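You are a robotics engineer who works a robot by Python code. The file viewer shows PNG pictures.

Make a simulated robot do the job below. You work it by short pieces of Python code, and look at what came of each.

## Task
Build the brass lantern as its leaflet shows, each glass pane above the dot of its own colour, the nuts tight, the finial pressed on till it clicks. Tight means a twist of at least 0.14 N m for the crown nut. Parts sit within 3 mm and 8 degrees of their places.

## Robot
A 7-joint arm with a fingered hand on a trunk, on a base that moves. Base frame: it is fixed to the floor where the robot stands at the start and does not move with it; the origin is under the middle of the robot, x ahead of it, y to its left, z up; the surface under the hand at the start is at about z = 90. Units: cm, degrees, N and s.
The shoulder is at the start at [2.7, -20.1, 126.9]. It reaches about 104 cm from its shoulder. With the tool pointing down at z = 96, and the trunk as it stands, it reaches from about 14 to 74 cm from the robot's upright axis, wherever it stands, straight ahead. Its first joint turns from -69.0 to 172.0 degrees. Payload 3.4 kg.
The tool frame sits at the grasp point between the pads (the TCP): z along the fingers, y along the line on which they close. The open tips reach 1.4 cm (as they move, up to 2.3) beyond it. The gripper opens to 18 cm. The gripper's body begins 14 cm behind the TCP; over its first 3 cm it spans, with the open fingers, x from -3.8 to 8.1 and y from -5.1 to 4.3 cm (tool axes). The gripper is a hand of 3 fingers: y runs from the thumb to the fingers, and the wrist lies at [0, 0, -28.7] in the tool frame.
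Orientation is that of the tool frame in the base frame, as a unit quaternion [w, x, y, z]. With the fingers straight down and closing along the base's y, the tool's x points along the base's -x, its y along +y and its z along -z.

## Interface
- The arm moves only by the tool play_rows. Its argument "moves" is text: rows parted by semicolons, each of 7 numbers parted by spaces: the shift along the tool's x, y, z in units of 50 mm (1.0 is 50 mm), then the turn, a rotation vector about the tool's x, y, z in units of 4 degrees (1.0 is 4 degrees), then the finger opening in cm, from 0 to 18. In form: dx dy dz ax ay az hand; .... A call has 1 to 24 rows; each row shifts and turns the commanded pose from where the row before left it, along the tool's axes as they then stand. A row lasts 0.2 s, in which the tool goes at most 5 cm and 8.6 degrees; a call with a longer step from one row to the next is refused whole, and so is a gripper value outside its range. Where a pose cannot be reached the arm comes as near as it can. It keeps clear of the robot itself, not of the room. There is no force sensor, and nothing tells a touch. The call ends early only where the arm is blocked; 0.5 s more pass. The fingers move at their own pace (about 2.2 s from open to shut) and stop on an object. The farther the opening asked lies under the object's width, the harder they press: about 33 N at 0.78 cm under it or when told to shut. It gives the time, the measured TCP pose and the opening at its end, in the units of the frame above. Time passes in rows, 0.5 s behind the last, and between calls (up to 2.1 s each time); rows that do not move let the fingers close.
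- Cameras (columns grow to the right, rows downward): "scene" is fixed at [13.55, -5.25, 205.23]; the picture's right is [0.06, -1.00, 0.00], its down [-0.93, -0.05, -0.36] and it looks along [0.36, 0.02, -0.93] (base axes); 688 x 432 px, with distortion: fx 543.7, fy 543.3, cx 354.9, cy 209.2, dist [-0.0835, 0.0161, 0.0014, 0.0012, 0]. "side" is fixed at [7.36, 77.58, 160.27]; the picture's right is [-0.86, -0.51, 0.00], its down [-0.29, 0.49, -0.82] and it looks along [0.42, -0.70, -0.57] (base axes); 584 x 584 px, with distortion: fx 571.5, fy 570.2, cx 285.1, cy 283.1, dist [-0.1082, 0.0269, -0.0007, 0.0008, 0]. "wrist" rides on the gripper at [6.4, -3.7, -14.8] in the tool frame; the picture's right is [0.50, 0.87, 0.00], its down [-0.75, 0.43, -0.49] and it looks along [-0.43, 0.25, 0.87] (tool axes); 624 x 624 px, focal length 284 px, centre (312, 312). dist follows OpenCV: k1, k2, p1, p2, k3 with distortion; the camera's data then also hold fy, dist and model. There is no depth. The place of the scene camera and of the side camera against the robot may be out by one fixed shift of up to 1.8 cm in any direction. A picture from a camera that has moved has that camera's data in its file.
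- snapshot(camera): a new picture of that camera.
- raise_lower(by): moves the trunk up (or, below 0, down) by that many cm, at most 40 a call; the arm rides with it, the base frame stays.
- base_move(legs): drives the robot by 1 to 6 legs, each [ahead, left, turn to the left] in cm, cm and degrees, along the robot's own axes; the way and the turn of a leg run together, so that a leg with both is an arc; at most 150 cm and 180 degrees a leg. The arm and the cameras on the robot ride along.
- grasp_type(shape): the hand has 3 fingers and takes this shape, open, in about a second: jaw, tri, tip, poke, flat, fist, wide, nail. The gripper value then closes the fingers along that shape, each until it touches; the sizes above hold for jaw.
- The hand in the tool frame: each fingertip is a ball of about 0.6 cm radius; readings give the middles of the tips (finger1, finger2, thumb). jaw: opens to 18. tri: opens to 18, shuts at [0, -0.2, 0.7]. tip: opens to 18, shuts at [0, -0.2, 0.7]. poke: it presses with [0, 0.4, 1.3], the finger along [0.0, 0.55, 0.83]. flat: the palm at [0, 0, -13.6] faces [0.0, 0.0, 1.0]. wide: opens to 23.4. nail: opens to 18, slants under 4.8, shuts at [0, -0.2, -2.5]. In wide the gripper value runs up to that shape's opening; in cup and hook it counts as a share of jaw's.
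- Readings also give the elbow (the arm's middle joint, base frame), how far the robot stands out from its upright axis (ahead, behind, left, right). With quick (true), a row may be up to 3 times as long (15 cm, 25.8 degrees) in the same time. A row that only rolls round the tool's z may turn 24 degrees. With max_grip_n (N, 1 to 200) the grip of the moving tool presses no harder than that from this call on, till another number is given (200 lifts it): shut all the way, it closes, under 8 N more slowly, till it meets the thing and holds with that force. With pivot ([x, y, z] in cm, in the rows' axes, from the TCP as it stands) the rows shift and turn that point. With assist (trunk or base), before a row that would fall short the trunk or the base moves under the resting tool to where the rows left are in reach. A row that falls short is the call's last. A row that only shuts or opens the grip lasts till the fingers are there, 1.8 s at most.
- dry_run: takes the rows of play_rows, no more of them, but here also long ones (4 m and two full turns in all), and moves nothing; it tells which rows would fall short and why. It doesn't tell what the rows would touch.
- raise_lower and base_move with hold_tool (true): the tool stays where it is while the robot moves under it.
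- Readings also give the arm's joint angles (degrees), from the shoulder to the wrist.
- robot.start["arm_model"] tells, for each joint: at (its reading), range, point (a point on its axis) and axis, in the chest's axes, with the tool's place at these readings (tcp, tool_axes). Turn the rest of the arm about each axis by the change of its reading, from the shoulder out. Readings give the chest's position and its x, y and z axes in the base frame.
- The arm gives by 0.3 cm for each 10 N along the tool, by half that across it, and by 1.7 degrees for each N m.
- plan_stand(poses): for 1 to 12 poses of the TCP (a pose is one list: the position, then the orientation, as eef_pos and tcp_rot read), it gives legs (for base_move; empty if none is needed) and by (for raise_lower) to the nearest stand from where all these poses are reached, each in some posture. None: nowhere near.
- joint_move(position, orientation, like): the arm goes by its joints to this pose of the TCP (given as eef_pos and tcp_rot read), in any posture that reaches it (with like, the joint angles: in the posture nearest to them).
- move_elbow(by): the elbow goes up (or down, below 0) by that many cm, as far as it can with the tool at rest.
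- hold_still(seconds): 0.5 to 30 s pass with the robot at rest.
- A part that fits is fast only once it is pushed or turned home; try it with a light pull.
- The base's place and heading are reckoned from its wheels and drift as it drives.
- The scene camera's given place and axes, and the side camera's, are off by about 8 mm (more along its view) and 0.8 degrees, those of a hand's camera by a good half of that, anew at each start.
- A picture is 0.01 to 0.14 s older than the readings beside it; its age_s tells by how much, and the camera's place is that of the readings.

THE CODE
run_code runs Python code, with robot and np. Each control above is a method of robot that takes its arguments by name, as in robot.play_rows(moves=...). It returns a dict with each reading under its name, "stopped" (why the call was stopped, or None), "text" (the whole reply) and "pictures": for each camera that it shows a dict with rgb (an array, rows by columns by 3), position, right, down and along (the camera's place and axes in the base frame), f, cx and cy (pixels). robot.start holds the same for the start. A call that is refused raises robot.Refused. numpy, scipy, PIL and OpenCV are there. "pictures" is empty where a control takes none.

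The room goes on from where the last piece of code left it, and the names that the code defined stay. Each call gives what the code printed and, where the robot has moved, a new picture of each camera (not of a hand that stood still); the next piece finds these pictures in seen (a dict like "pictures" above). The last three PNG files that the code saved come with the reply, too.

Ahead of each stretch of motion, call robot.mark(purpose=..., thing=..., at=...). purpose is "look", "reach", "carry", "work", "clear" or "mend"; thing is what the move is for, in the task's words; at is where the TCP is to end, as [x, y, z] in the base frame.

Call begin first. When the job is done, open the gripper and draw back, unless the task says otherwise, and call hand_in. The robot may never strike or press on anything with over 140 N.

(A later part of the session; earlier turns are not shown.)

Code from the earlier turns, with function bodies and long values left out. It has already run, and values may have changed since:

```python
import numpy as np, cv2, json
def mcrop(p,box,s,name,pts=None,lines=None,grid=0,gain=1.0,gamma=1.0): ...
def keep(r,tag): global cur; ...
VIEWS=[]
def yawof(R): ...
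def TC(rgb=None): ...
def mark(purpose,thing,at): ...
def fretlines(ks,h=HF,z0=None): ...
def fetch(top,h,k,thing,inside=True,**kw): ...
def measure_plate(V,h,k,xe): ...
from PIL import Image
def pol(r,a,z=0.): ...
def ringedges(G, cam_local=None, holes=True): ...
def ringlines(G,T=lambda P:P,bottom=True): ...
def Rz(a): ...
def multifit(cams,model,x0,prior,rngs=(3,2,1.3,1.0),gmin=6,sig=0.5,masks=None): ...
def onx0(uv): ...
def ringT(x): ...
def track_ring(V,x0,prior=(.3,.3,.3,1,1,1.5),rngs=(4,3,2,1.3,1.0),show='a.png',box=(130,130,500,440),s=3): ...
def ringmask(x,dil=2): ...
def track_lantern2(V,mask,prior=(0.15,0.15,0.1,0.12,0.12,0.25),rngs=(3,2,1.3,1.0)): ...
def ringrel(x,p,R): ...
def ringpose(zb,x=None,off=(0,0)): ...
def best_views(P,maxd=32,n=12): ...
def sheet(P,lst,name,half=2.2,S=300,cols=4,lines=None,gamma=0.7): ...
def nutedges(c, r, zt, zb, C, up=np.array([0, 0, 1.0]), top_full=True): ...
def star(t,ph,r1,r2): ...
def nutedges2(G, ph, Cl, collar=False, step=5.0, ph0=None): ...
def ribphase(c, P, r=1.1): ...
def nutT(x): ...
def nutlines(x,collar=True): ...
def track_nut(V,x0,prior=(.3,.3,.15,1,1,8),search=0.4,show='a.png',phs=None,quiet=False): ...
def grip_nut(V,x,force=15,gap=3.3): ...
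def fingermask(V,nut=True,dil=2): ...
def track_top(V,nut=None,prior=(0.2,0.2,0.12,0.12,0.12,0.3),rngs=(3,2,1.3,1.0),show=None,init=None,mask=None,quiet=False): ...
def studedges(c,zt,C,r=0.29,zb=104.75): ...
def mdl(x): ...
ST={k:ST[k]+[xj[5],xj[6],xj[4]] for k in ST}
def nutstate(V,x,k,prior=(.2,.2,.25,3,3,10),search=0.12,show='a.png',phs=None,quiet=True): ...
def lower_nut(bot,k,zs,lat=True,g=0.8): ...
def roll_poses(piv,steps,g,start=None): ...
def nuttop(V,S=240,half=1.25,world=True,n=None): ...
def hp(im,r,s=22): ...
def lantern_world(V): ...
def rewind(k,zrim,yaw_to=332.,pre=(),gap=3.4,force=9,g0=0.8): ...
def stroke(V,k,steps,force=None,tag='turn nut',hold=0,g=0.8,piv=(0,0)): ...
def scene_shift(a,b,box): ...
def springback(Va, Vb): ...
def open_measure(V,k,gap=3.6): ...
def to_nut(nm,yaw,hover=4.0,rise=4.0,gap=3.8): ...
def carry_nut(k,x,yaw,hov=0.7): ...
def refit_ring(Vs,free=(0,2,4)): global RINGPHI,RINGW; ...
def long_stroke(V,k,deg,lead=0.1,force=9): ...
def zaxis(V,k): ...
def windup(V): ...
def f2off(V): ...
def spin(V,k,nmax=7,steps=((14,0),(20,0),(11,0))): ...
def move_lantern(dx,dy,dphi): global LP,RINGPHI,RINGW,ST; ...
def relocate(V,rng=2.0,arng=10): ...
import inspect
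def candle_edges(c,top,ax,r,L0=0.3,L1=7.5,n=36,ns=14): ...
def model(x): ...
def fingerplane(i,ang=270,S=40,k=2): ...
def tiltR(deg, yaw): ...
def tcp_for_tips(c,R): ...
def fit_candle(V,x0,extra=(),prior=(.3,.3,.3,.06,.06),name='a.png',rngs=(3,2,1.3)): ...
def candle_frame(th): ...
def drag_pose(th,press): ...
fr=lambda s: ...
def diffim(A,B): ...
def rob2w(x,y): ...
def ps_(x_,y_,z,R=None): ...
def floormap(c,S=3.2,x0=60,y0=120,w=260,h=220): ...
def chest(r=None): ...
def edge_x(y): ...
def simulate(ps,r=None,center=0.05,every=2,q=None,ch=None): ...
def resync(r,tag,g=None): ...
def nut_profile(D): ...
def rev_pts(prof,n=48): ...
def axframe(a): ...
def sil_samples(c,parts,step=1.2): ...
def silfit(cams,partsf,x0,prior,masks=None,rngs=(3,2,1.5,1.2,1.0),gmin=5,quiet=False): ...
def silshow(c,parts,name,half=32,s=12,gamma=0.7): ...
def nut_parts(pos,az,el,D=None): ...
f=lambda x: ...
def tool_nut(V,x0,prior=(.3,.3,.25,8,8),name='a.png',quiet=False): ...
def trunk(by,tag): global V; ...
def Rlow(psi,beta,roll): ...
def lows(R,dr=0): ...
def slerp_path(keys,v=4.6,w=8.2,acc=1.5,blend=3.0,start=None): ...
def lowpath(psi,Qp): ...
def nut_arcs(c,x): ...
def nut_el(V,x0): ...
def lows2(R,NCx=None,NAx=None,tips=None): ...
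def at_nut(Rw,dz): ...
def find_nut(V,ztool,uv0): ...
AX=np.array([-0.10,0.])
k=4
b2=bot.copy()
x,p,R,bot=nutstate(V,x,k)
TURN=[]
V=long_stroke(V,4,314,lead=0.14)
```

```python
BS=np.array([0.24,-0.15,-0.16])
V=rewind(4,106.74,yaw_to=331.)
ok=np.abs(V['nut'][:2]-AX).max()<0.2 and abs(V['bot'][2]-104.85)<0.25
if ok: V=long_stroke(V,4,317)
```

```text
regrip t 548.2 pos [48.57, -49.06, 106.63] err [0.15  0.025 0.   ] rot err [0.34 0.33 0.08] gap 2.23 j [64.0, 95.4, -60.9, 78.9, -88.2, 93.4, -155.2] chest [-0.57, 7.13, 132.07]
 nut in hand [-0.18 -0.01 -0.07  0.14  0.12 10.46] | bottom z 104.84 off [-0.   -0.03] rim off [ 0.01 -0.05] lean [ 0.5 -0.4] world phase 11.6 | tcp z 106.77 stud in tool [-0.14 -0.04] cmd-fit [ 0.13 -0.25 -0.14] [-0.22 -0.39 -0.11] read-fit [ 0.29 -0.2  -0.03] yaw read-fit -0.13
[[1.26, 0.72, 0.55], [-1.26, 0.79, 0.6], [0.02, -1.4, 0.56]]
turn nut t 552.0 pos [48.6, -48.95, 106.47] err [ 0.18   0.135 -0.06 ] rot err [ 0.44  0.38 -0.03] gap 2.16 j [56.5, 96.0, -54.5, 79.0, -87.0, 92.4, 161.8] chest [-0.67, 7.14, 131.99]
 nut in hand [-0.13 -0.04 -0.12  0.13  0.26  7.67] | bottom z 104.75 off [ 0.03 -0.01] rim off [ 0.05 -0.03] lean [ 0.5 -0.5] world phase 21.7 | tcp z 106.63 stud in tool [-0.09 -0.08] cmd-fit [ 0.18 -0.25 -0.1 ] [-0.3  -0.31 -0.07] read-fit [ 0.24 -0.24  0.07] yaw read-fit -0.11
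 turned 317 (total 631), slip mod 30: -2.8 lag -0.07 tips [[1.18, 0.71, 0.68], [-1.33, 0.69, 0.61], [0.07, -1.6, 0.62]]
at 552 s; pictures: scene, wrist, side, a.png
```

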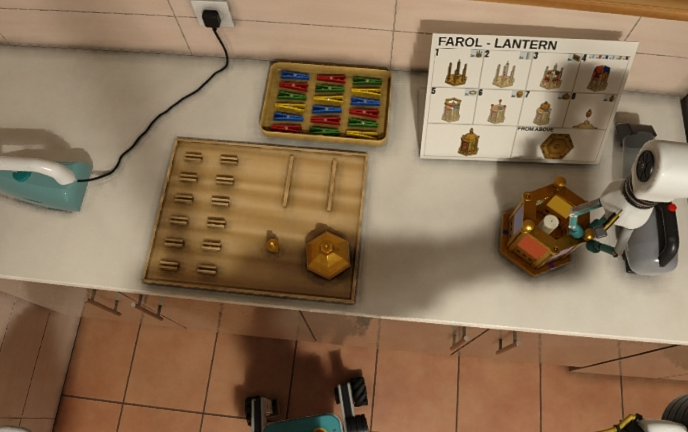

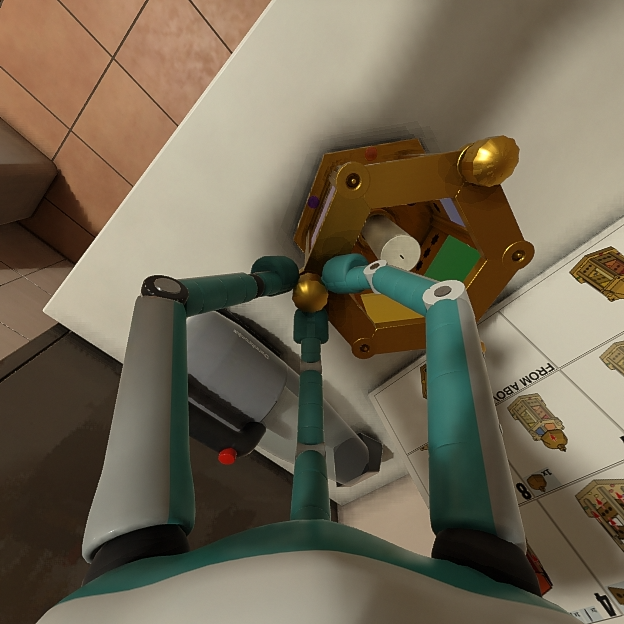

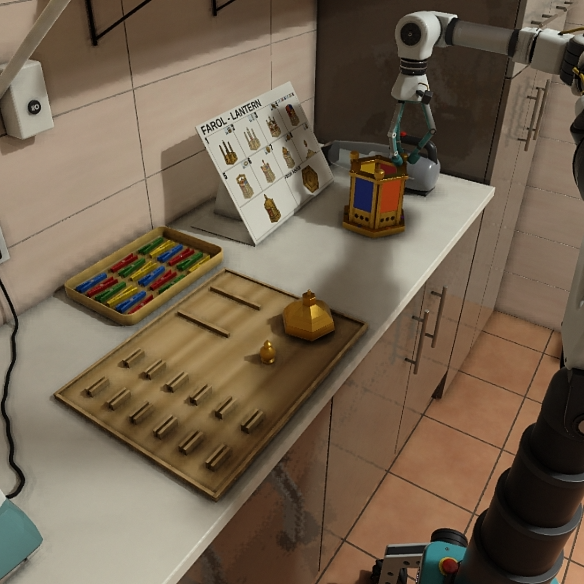

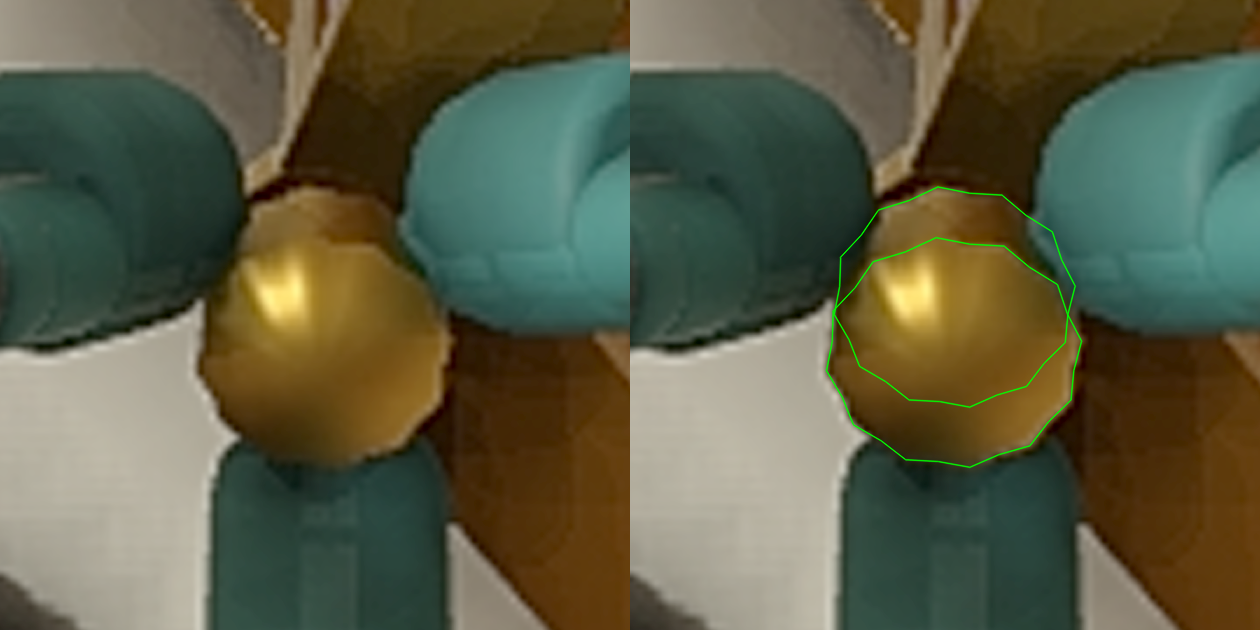

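```python
BS=np.array([0.22,-0.17,-0.14])
V=rewind(4,106.66,yaw_to=331.);print(cur['elbow'])
ok=np.abs(V['nut'][:2]-AX).max()<0.2 and abs(V['bot'][2]-104.75)<0.25
if ok: V=long_stroke(V,4,317,lead=0.08);print(cur['elbow'],'bend %.1f'%f2off(V))
```

```text
regrip t 557.1 pos [48.49, -49.11, 106.54] err [ 0.09  -0.005 -0.03 ] rot err [ 0.3   0.17 -0.07] gap 2.29 j [57.8, 96.0, -55.8, 79.1, -87.2, 92.4, -155.2] chest [-0.67, 7.16, 131.96]
 nut in hand [-0.13  0.   -0.08  0.13 -0.15 21.3 ] | bottom z 104.74 off [-0.   -0.04] rim off [ 0.01 -0.05] lean [ 0.4 -0.2] world phase 22.3 | tcp z 106.66 stud in tool [-0.1  -0.03] cmd-fit [ 0.14 -0.24 -0.09] [-0.24 -0.25 -0.04] read-fit [ 0.2  -0.22 -0.11] yaw read-fit -0.10
[[1.15, 0.65, 0.58], [-1.33, 0.69, 0.61], [0.0, -1.5, 0.65]]
[12.75, -48.94, 134.11]
turn nut t 561.3 pos [48.46, -48.97, 106.48] err [ 0.06   0.135 -0.01 ] rot err [0.14 0.18 0.22] gap 2.19 j [56.4, 96.2, -54.8, 79.2, -86.9, 91.9, 161.7] chest [-0.65, 7.19, 132.01]
 nut in hand [-0.09 -0.02 -0.17  0.44 -0.11 24.93] | bottom z 104.70 off [ 0.01 -0.02] rim off [ 0.03 -0.02] lean [ 0.5 -0. ] world phase 9.2 | tcp z 106.53 stud in tool [-0.07 -0.04] cmd-fit [ 0.19 -0.25 -0.04] [-0.22 -0.06 -0.29] read-fit [ 0.22 -0.24 -0.04] yaw read-fit -0.16
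 turned 317 (total 948), slip mod 30: 3.6 lag -0.29 tips [[1.15, 0.65, 0.58], [-1.33, 0.69, 0.61], [0.0, -1.5, 0.65]]
[12.45, -49.07, 134.15] bend 0.1
at 561 s; pictures: scene, wrist, side, a.png
```

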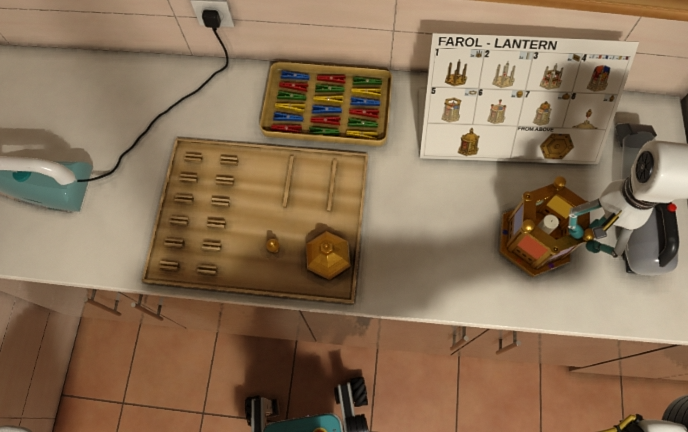

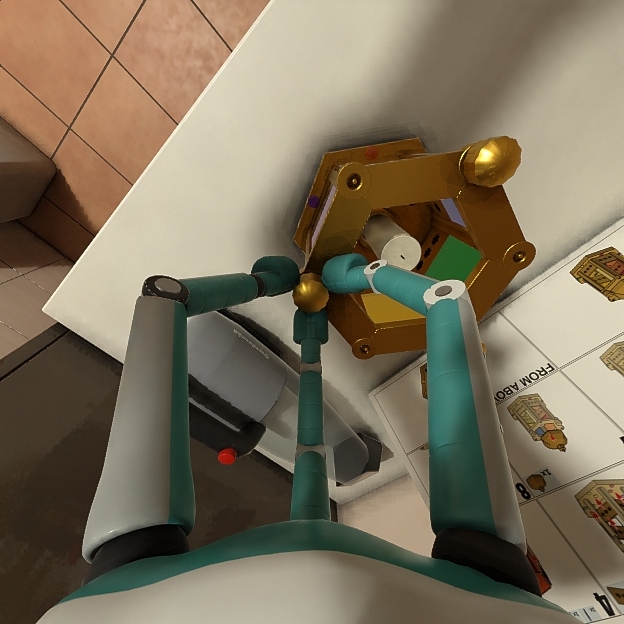

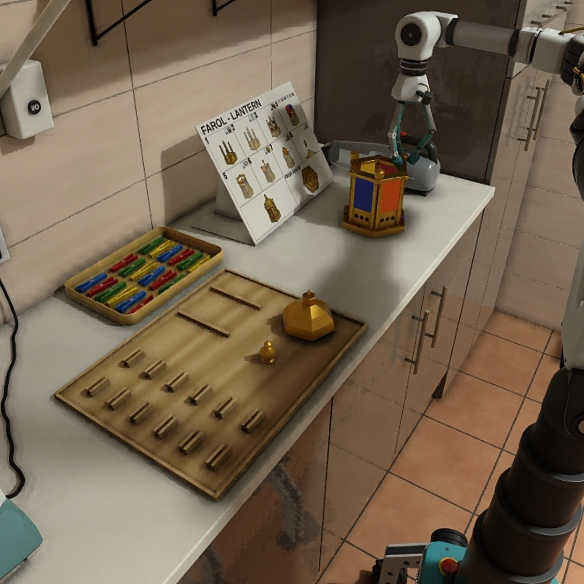

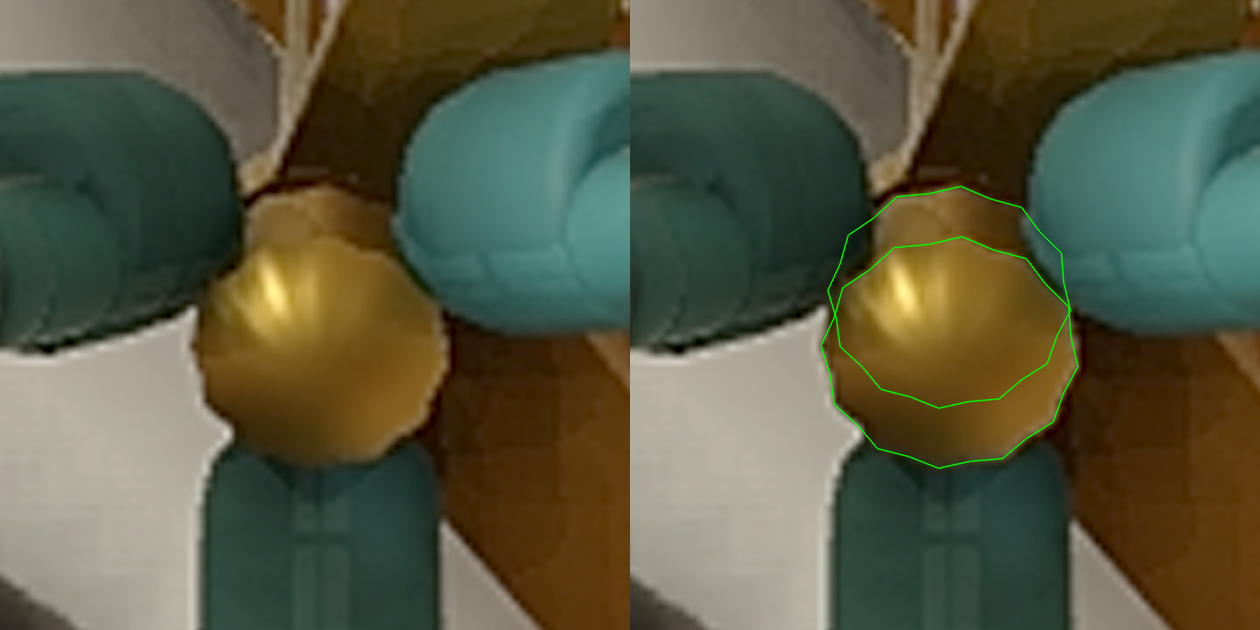

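```python
V=rewind(4,106.58,yaw_to=331.);print('bend %.1f'%f2off(V))
ok=np.abs(V['nut'][:2]-AX).max()<0.2 and abs(V['bot'][2]-104.66)<0.25
if ok:
    V=stroke(V,4,[(12,0),(20,0),(20,0),(15,0),(8,0)]);TURN.append(75);print('bend %.1f'%f2off(V))
    if V['slip']<5.5 and f2off(V)<3.2: V=spin(V,4,nmax=4)
```

```text
regrip t 566.7 pos [48.45, -49.12, 106.59] err [ 0.05  -0.015  0.1  ] rot err [ 0.2   0.12 -0.07] gap 2.2 j [55.6, 96.4, -53.8, 79.3, -86.8, 92.0, -155.2] chest [-0.57, 7.22, 131.83]
 nut in hand [-0.08  0.    0.02 -0.07  0.25  8.67] | bottom z 104.65 off [ 0.   -0.04] rim off [-0.   -0.05] lean [-0.1 -0.3] world phase 9.7 | tcp z 106.67 stud in tool [-0.03 -0.02] cmd-fit [ 0.19 -0.19 -0.18] [-0.11 -0.07 -0.06] read-fit [ 0.25 -0.14 -0.09] yaw read-fit -0.15
[[1.31, 0.73, 0.61], [-1.19, 0.72, 0.63], [0.0, -1.5, 0.65]]
bend 0.4
turn nut t 568.2 pos [48.4, -49.11, 106.59] err [-0.    -0.005  0.1  ] rot err [ 0.47  0.06 -0.02] gap 2.2 j [52.6, 96.7, -51.5, 79.1, -86.0, 91.5, -80.4] chest [-0.6, 7.21, 131.83]
 nut in hand [-0.08  0.   -0.   -0.52 -0.25  8.1 ] | bottom z 104.63 off [-0.02 -0.02] rim off [ 0.01 -0.02] lean [ 0.7 -0. ] world phase 24.1 | tcp z 106.62 stud in tool [-0.09 -0.01] cmd-fit [ 0.13 -0.13 -0.13] [-0.5  -0.36 -0.03] read-fit [ 0.04 -0.03  0.01] yaw read-fit -0.16
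 turned 75, slip mod 30: -0.6 lantern turn -0.03 tips [[1.31, 0.73, 0.61], [-1.19, 0.72, 0.63], [0.0, -1.5, 0.65]]
bend 0.4
turn nut t 569.3 pos [48.36, -48.97, 106.44] err [-0.04   0.135 -0.05 ] rot err [ 0.38  0.44 -0.08] gap 2.17 j [50.9, 96.8, -50.0, 79.1, -85.9, 91.6, -35.4] chest [-0.55, 7.23, 131.83]
 nut in hand [-0.05 -0.04 -0.1   0.18  0.95  7.52] | bottom z 104.71 off [ 0.05 -0.02] rim off [ 0.05 -0.01] lean [-0.   0.2] world phase 8.6 | tcp z 106.61 stud in tool [-0.08 -0.01] cmd-fit [ 0.18 -0.09 -0.12] [-0.5  -0.6  -0.12] read-fit [ 0.14 -0.06 -0.06] yaw read-fit -0.16
 turned 45, slip mod 30: -0.6 lantern turn -0.13 tips [[1.27, 0.69, 0.66], [-1.19, 0.72, 0.63], [0.0, -1.5, 0.65]]
 finger bend 0.8
turn nut t 570.4 pos [48.36, -48.96, 106.44] err [-0.04   0.145 -0.05 ] rot err [0.29 0.37 0.03] gap 2.17 j [51.4, 96.8, -50.0, 79.1, -86.1, 91.9, 9.6] chest [-0.53, 7.12, 131.62]
 nut in hand [-0.07 -0.03 -0.12  0.9   0.86  7.13] | bottom z 104.74 off [ 0.03 -0.08] rim off [ 0.02 -0.06] lean [-0.2  0.5] world phase 23.4 | tcp z 106.62 stud in tool [-0.11 -0.  ] cmd-fit [ 0.24 -0.05 -0.13] [-0.57 -0.45 -0.22] read-fit [ 0.19 -0.02 -0.05] yaw read-fit -0.24
 turned 45, slip mod 30: -0.4 lantern turn -0.23 tips [[1.18, 0.74, 0.75], [-1.29, 0.74, 0.69], [0.0, -1.5, 0.65]]
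 finger bend 1.0
turn nut t 571.6 pos [48.35, -48.94, 106.42] err [-0.05   0.165 -0.07 ] rot err [0.3  0.2  0.21] gap 2.09 j [49.6, 96.9, -48.7, 79.1, -85.8, 91.6, 54.5] chest [-0.64, 7.12, 131.69]
 nut in hand [-0.07 -0.02 -0.18  1.4   0.21  0.32] | bottom z 104.78 off [-0.02 -0.09] rim off [-0.04 -0.06] lean [-0.4  0.8] world phase 1.5 | tcp z 106.60 stud in tool [-0.13  0.  ] cmd-fit [ 0.33 -0.09 -0.11] [-0.46 -0.15 -0.18] read-fit [ 0.26 -0.08 -0.01] yaw read-fit -0.11
 turned 45, slip mod 30: 23.2 lantern turn -0.18 tips [[1.31, 0.53, 0.69], [-1.05, 1.01, 0.72], [0.0, -1.5, 0.65]]
 finger bend 5.3
resistance
total 1158
at 572 s; pictures: scene, wrist, side, a.png
```

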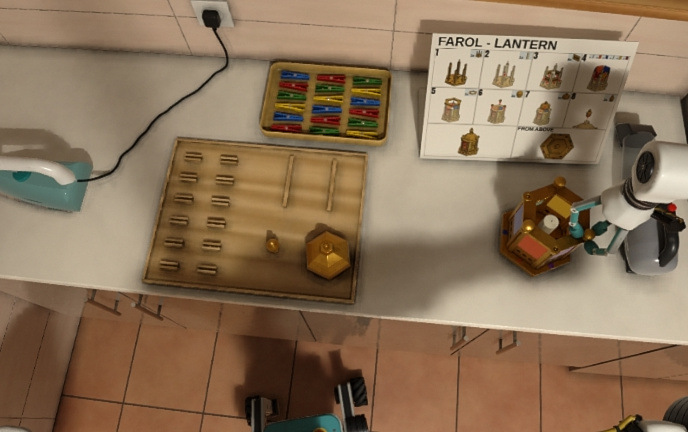

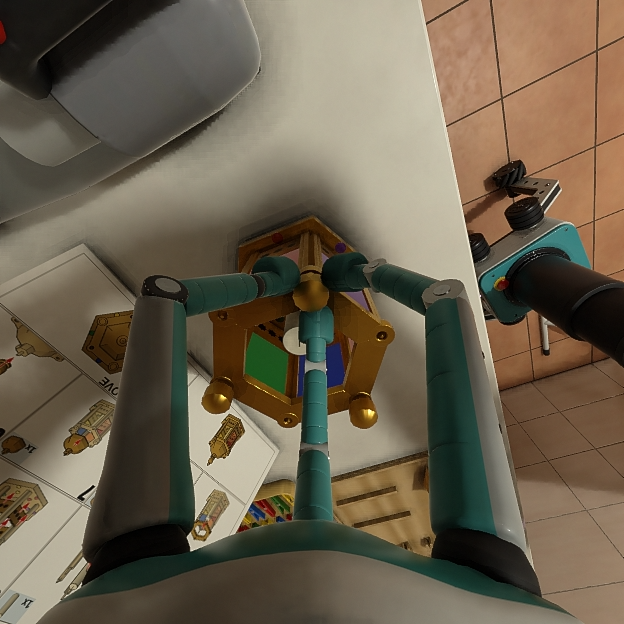

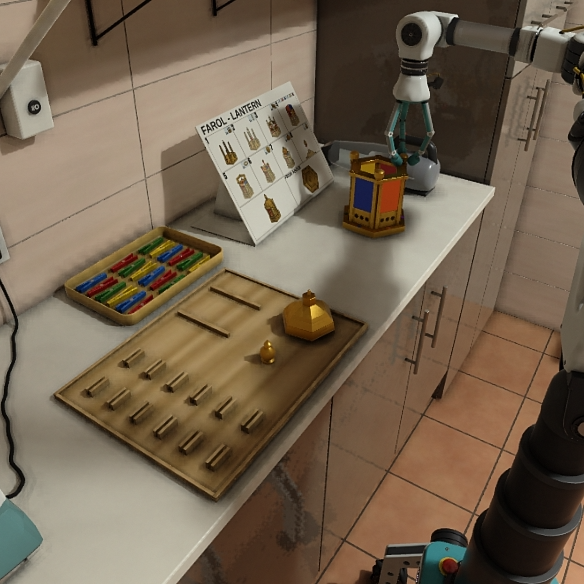

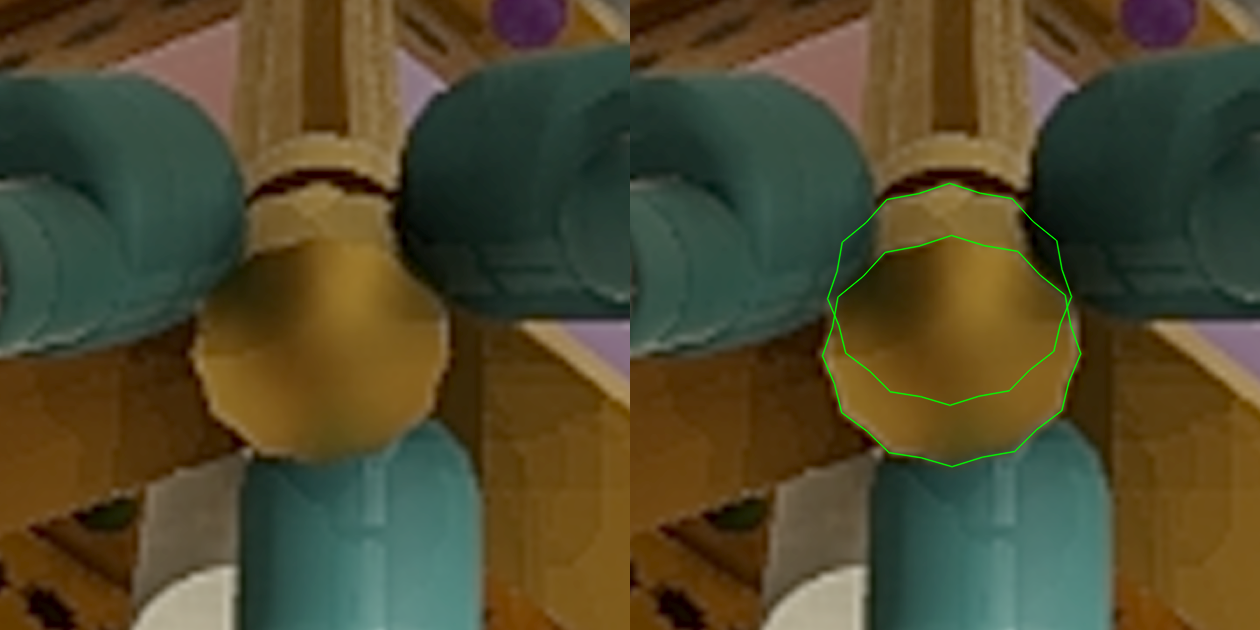

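```python
for i in list(range(127,137))+list(range(150,164)):
    v=VIEWS[i]
    try: print(i,v['tag'],'yaw %.0f'%v['cmd']['yaw'],'g',v['cmd']['g'],'slip',round(v.get('slip',0),1),'phase %.1f'%((v['nut'][5]+yawof(v['fit'][1]))%30),'bend %.1f'%f2off(v),'lag %.2f'%lantern_world(v),'q7',v['j'][6],v['tips'][:,:2].tolist())
    except Exception as e: print(i,v['tag'],e)
ims=[mcrop(dict(TC(),rgb=v['wrist']['rgb']),(250,240,375,365),3.2,None,gamma=0.7) for v in [VIEWS[i] for i in (133,134,135,153,154,155,156,161,162)]+[V]]
Image.fromarray(np.vstack([np.hstack(ims[:5]),np.hstack(ims[5:])])).save('b.png')
```

```text
127 turn nut yaw 287 g 0.8 slip 5.6 phase 16.6 bend 0.7 lag -0.14 q7 -109.9 [[1.15, 0.72], [-1.23, 0.77], [0.02, -1.41]]
128 turn nut yaw 265 g 0.8 slip -0.0 phase 24.3 bend 0.4 lag 0.12 q7 -87.8 [[1.21, 0.83], [-1.23, 0.77], [0.02, -1.41]]
129 turn nut yaw 220 g 0.8 slip -1.1 phase 8.2 bend 0.0 lag 0.16 q7 -42.9 [[1.21, 0.83], [-1.32, 0.83], [0.03, -1.48]]
130 turn nut yaw 175 g 0.8 slip -0.3 phase 23.1 bend 0.5 lag -0.15 q7 1.9 [[1.21, 0.83], [-1.17, 0.68], [0.03, -1.48]]
131 turn nut yaw 130 g 0.8 slip 2.9 phase 11.1 bend 1.3 lag -0.25 q7 46.9 [[1.38, 0.72], [-1.2, 0.87], [0.03, -1.48]]
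132 turn nut yaw 85 g 0.8 slip 17.0 phase 12.7 bend 4.8 lag 0.20 q7 92.3 [[1.09, 0.86], [-1.14, 0.89], [-0.01, -1.64]]
133 turn nut yaw 63 g 0.8 slip 13.9 phase 5.1 bend 8.3 lag -0.29 q7 113.9 [[1.24, 0.51], [-0.8, 0.79], [-0.01, -1.74]]
134 turn nut yaw 49 g 0.8 slip 1.0 phase 22.2 bend 8.4 lag -0.41 q7 127.7 [[1.18, 0.46], [-0.77, 0.85], [-0.03, -1.61]]
135 turn nut yaw 33 g 0.8 slip 5.6 phase 12.0 bend 8.9 lag -0.60 q7 143.7 [[1.18, 0.46], [-0.77, 0.85], [-0.03, -1.61]]
136 let go yaw 33 g 3.6 slip 0 phase 11.9 bend 1.7 lag 0.10 q7 144.3 [[2.11, 1.21], [-2.17, 1.28], [-0.02, -2.45]]
150 turn nut yaw 239 g 0.8 slip 2.2 phase 9.4 bend 0.2 lag 0.21 q7 -80.0 [[1.24, 0.67], [-1.23, 0.8], [-0.07, -1.36]]
151 turn nut yaw 194 g 0.8 slip -3.3 phase 20.9 bend 0.2 lag 0.40 q7 -35.1 [[1.24, 0.67], [-1.27, 0.69], [0.0, -1.57]]
152 turn nut yaw 149 g 0.8 slip 0.5 phase 6.6 bend -0.1 lag 0.18 q7 9.6 [[1.24, 0.67], [-1.28, 0.8], [0.0, -1.57]]
153 turn nut yaw 104 g 0.8 slip 20.9 phase 12.7 bend -0.3 lag 0.04 q7 54.6 [[1.2, 0.82], [-1.2, 0.72], [0.0, -1.57]]
154 turn nut yaw 80 g 0.8 slip 11.5 phase 0.2 bend 3.6 lag -0.03 q7 78.5 [[1.39, 0.6], [-0.92, 0.91], [0.04, -1.35]]
155 turn nut yaw 58 g 0.8 slip 0.8 phase 9.2 bend 2.3 lag -0.25 q7 100.2 [[1.31, 0.59], [-0.97, 0.81], [0.04, -1.35]]
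156 turn nut yaw 46 g 0.8 slip 0.8 phase 28.0 bend 2.2 lag -0.20 q7 112.4 [[1.31, 0.59], [-0.97, 0.81], [-0.03, -1.47]]
157 let go yaw 46 g 3.6 slip 0 phase 26.9 bend 1.1 lag 0.27 q7 112.7 [[2.11, 1.17], [-2.1, 1.31], [-0.08, -2.46]]
158 turn nut yaw 14 g 0.8 slip 6.3 phase 1.2 bend 5.5 lag 0.20 q7 145.0 [[1.03, -0.08], [-1.19, 1.12], [-0.02, -1.31]]
159 let go yaw 14 g 3.6 slip 0 phase 28.5 bend 2.7 lag 0.19 q7 144.6 [[2.22, 1.13], [-1.98, 1.29], [0.03, -2.53]]
160 regrip yaw 150 g 0.8 slip 0 phase 28.0 bend -0.8 lag 0.07 q7 8.6 [[1.3, 0.81], [-1.17, 0.77], [-0.01, -1.4]]
161 turn nut yaw 130 g 0.8 slip 20.5 phase 28.4 bend 3.9 lag 0.13 q7 28.5 [[1.31, 0.47], [-1.04, 1.05], [-0.01, -1.4]]
162 turn nut yaw 112 g 0.8 slip 20.6 phase 0.7 bend -7.2 lag 0.47 q7 46.4 [[-2.01, 0.63], [-0.64, -1.15], [0.01, -0.82]]
163 turn nut yaw 94 g 0.8 slip -1.5 phase 10.9 bend -17.7 lag 0.68 q7 64.6 [[-1.44, 0.26], [-0.73, -1.05], [-0.09, -0.58]]
at 572 s; pictures: b.png
```

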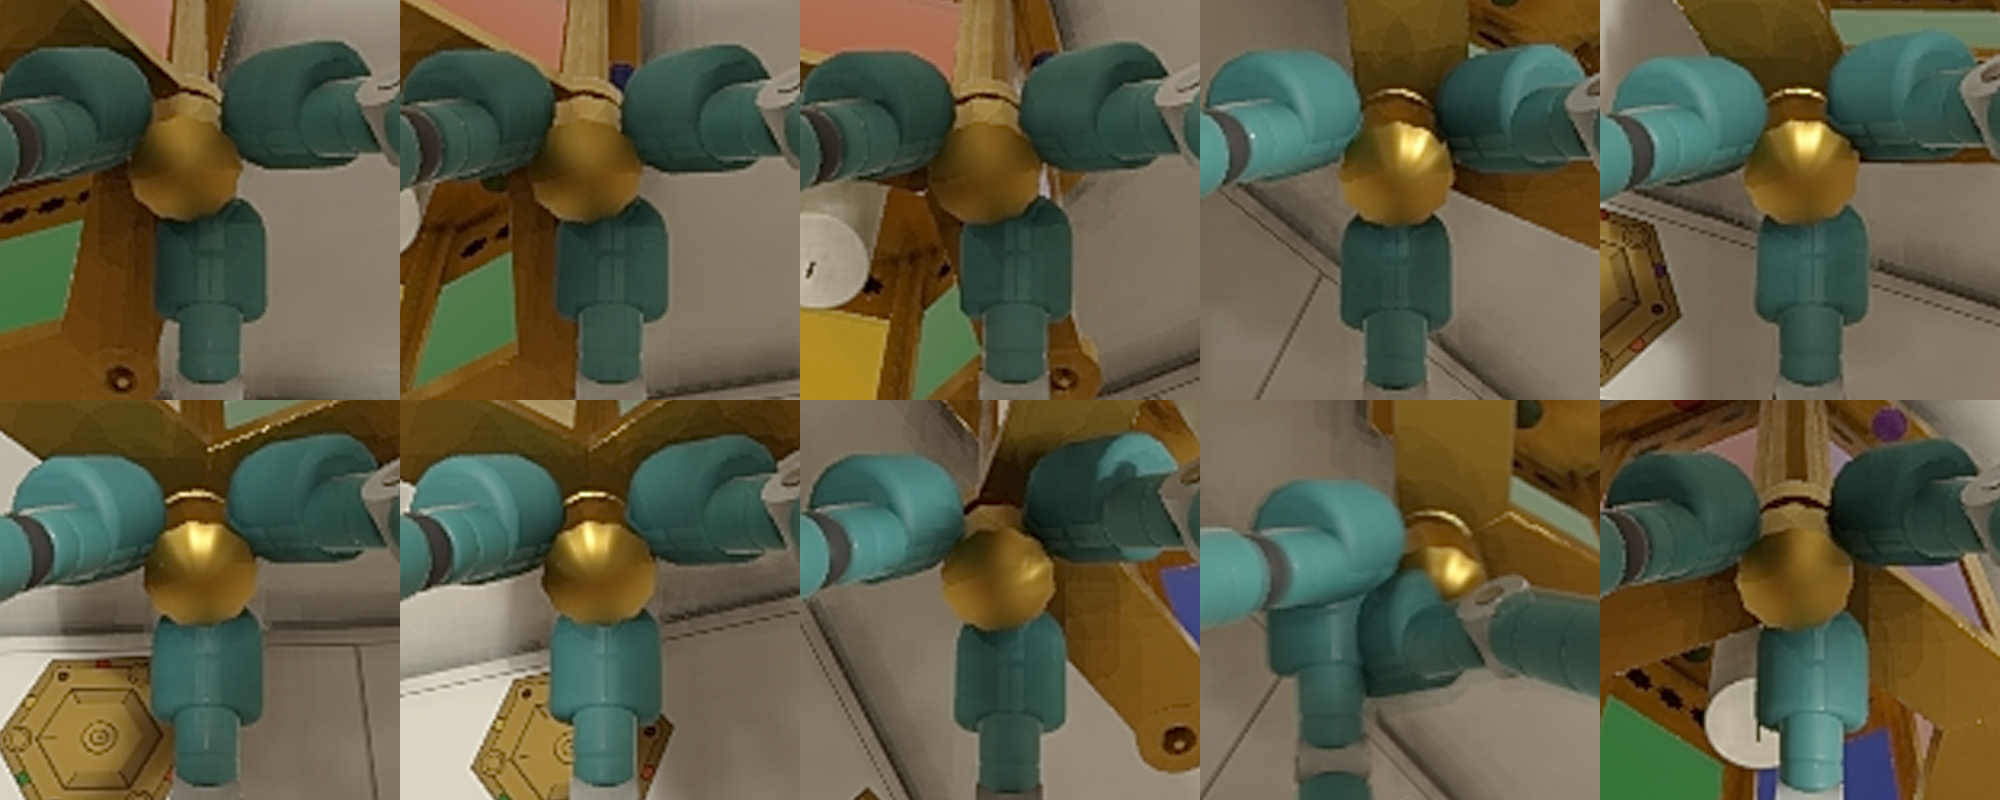

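```python
def tstep(V,deg,force=None,hold=0):
    ph0=(V['nut'][5]+yawof(V['fit'][1]))%30
    V2=stroke(V,4,[(deg*0.55,0),(deg*0.45,0)],force=force,hold=hold);TURN.append(deg)
    ph1=(V2['nut'][5]+yawof(V2['fit'][1]))%30;print('   nut turned %.1f (mod 30), bend %.1f'%((ph0-ph1+4)%30-4,f2off(V2)),'tip angles',(np.degrees(np.arctan2(V2['tips'][:,1],V2['tips'][:,0]))%360-[30,150,270]).round(0))
    return V2
V=tstep(V,12,force=26,hold=1)
```

```text
turn nut t 572.7 pos [48.33, -49.2, 106.46] err [-0.07  -0.095 -0.03 ] rot err [0.41 0.3  0.45] gap 2.17 j [49.2, 97.0, -48.5, 79.0, -85.4, 91.4, 66.0] chest [-0.58, 7.12, 131.62]
 nut in hand [-0.06  0.05 -0.21  1.78  0.13  3.73] | bottom z 104.79 off [-0.03 -0.1 ] rim off [-0.04 -0.07] lean [-0.3  1. ] world phase 23.2 | tcp z 106.58 stud in tool [-0.12  0.08] cmd-fit [ 0.3  -0.04 -0.09] [-0.71 -0.2  -0.49] read-fit [ 0.29  0.05 -0.02] yaw read-fit -0.18
 turned 12, slip mod 30: 3.4 lantern turn -0.49 tips [[1.2, 0.62, 0.58], [-1.06, 0.84, 0.61], [0.01, -1.36, 0.51]]
   nut turned 8.3 (mod 30), bend 1.9 tip angles [-3. -8.  0.]
at 573 s; pictures: scene, wrist, side, a.png
```

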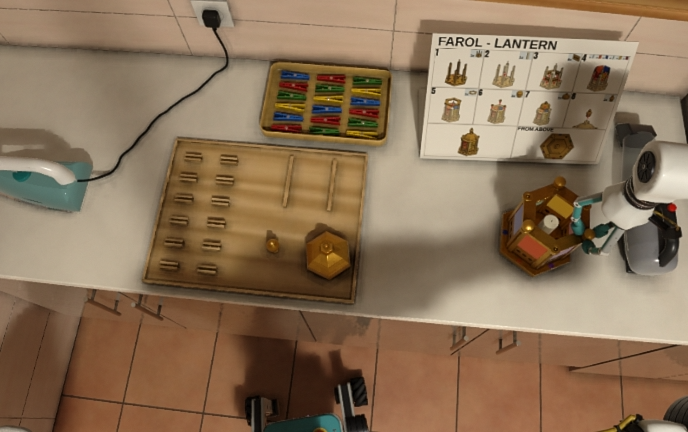

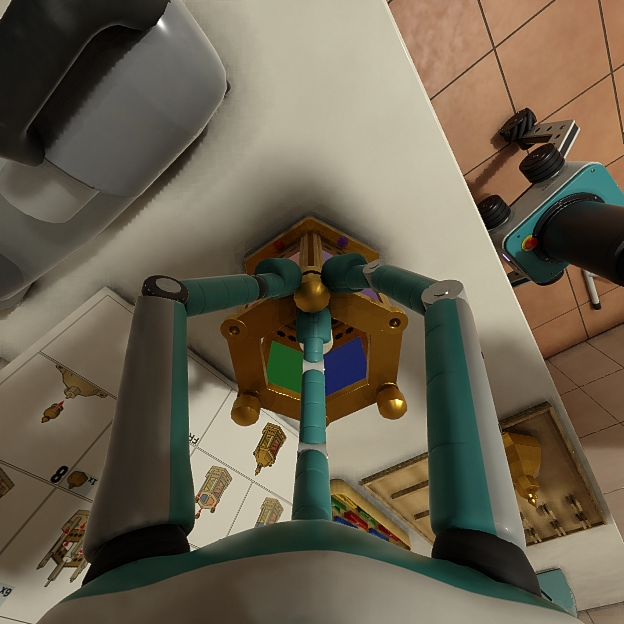

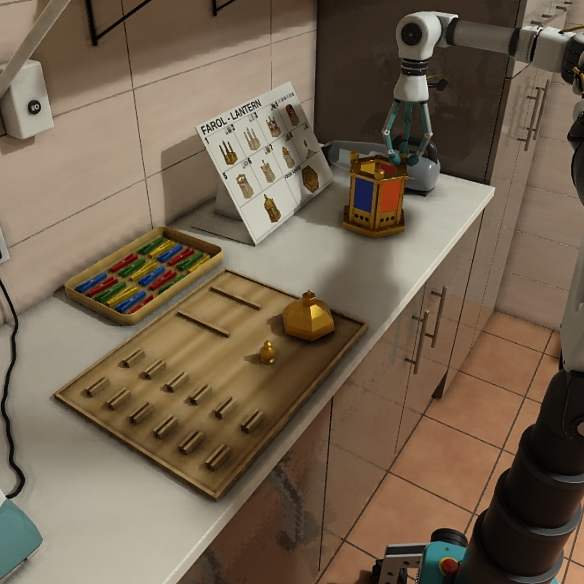

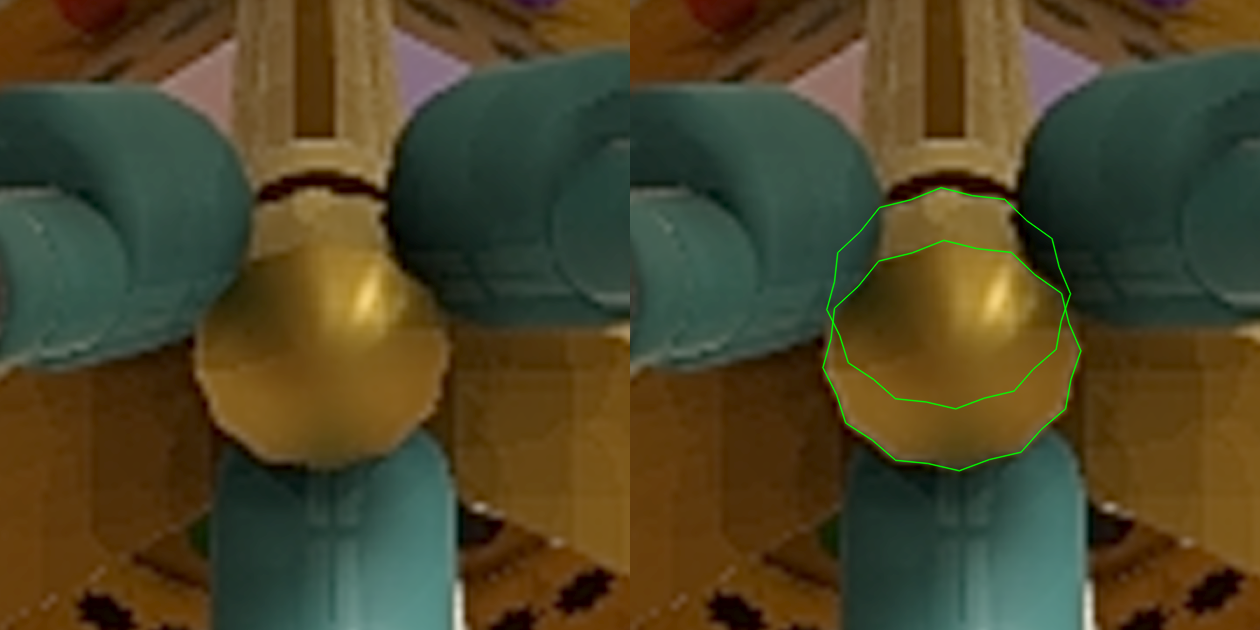

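```python
for i in range(3):
    V=tstep(V,13)
    ang=np.degrees(np.arctan2(V['tips'][:,1],V['tips'][:,0]))%360-[30,150,270]
    if f2off(V)>6 or np.abs(ang).max()>14 or V['slip']>7 or lantern_world(V)<-0.75: print('enough');break
```

```text
turn nut t 573.5 pos [48.35, -49.21, 106.45] err [-0.05  -0.105 -0.04 ] rot err [ 0.43  0.48 -0.04] gap 2.18 j [48.7, 97.0, -48.0, 79.1, -85.6, 91.5, 79.4] chest [-0.57, 7.12, 131.62]
 nut in hand [-0.03  0.06 -0.25  1.33 -0.18  7.61] | bottom z 104.80 off [-0.03 -0.08] rim off [-0.03 -0.06] lean [0.  0.8] world phase 13.8 | tcp z 106.55 stud in tool [-0.07  0.1 ] cmd-fit [ 0.27 -0.05 -0.06] [-0.52 -0.36 -0.22] read-fit [ 0.28 -0.22 -0.01] yaw read-fit -0.13
 turned 13, slip mod 30: 3.9 lantern turn -0.22 tips [[1.2, 0.62, 0.58], [-1.11, 1.0, 0.6], [0.01, -1.36, 0.51]]
   nut turned 9.4 (mod 30), bend 2.8 tip angles [ -3. -12.   0.]
turn nut t 574.5 pos [48.34, -49.22, 106.45] err [-0.06  -0.115 -0.04 ] rot err [0.49 0.43 0.23] gap 2.11 j [48.2, 97.0, -47.6, 78.8, -85.3, 91.4, 92.1] chest [-0.57, 7.11, 131.62]
 nut in hand [-0.03  0.08 -0.21  1.52 -0.93 10.81] | bottom z 104.76 off [-0.01 -0.07] rim off [-0.02 -0.03] lean [-0.3  0.9] world phase 4.0 | tcp z 106.55 stud in tool [-0.06  0.11] cmd-fit [ 0.28 -0.06 -0.06] [-0.7  -0.46 -0.24] read-fit [ 0.32  0.01 -0.  ] yaw read-fit 0.03
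 turned 13, slip mod 30: 3.2 lantern turn -0.24 tips [[1.32, 0.58, 0.62], [-1.11, 1.0, 0.6], [0.01, -1.36, 0.51]]
   nut turned 9.8 (mod 30), bend 3.0 tip angles [ -6. -12.   0.]
turn nut t 575.6 pos [48.16, -48.9, 106.47] err [-0.24   0.205 -0.02 ] rot err [0.29 0.3  0.3 ] gap 2.14 j [47.6, 97.4, -47.5, 79.3, -85.0, 91.0, 105.3] chest [-0.7, 7.27, 131.54]
 nut in hand [-0.17 -0.06 -0.47  1.31  7.12 21.7 ] | bottom z 105.04 off [-0.48 -0.02] rim off [-0.22 -0.07] lean [ 7.4 -1.6] world phase 2.1 | tcp z 106.56 stud in tool [-0.36  0.07] cmd-fit [ 0.58 -0.22 -0.07] [-0.44 -0.26 -0.37] read-fit [ 0.34 -0.11 -0.03] yaw read-fit -0.08
 turned 13, slip mod 30: 10.9 lantern turn -0.37 tips [[1.01, 0.44, 0.61], [-1.28, 1.15, 0.58], [0.01, -1.36, 0.51]]
   nut turned 2.0 (mod 30), bend 7.0 tip angles [ -6. -12.   0.]
enough
at 576 s; pictures: scene, wrist, side, a.png
```

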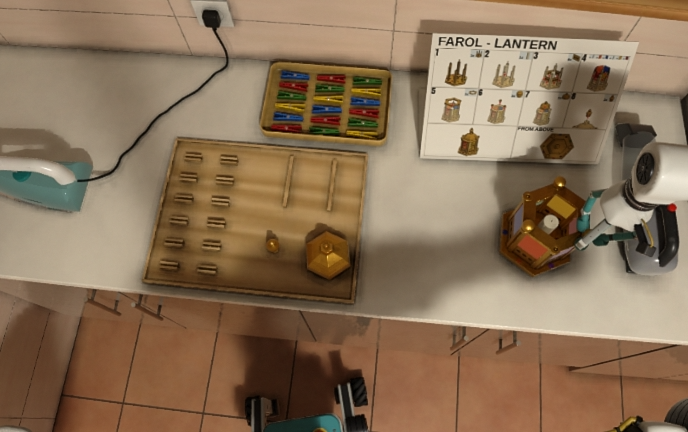

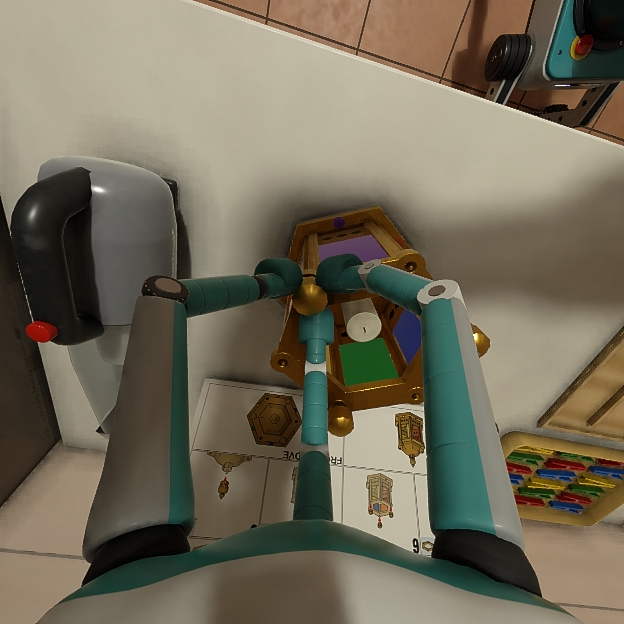

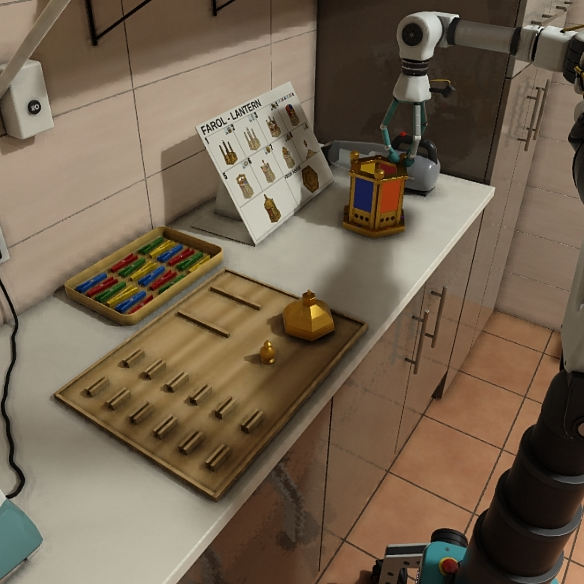

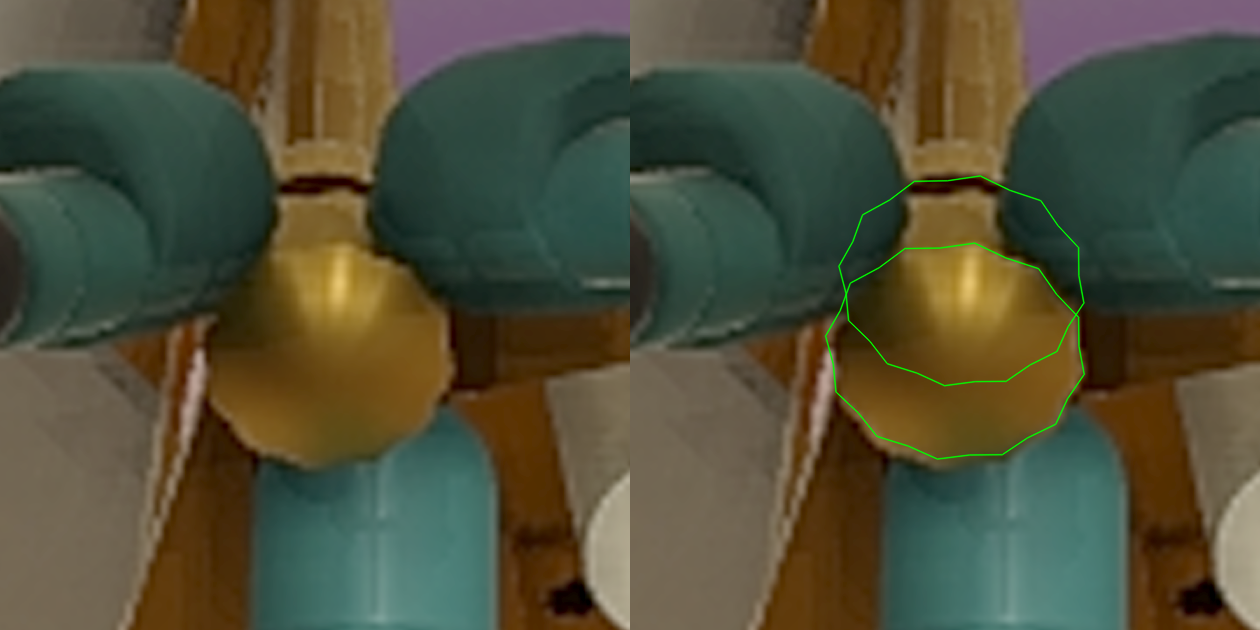

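```python
Vt=V;Vt['nut']=np.array([-0.25,0.05,-0.15,0,0,21.]);Vprev=VIEWS[-2]
V=open_measure(Vt,4);print(V['tips'].tolist(),'world phase %.1f'%((V['nut'][5]+yawof(V['fit'][1]))%30))
```

```text
let go t 577.0 pos [48.46, -49.13, 106.5] err [ 0.06  -0.025  0.01 ] rot err [0.36 0.05 0.08] gap 3.62 j [47.7, 97.3, -47.3, 79.2, -85.2, 91.0, 105.5] chest [-0.58, 7.19, 131.58]
 nut in hand [-0.04  0.06 -0.14  0.9   0.46 22.08] | bottom z 104.78 off [-0.06 -0.04] rim off [-0.04 -0.03] lean [0.7 0.2] world phase 2.3 | tcp z 106.63 stud in tool [-0.07  0.1 ] cmd-fit [ 0.32 -0.1  -0.14] [-0.45 -0.   -0.2 ] read-fit [ 0.32 -0.07 -0.02] yaw read-fit -0.18
lag now -0.20 [47.7, 97.3, -47.3, 79.2, -85.2, 91.0, 105.5] [47.6, 97.4, -47.5, 79.3, -85.0, 91.0, 105.3]
spring-back: n 328 rms 0.30 shift [ 0.322 -0.156  0.026] rot [-0.031 -0.25  -0.245] q7 105.3 -> 105.5 | twist about 0.14 N m
[[2.1, 1.18, 0.73], [-2.08, 1.26, 0.77], [0.0, -2.39, 0.62]] world phase 2.3
at 577 s; pictures: scene, wrist, side, a.png
```

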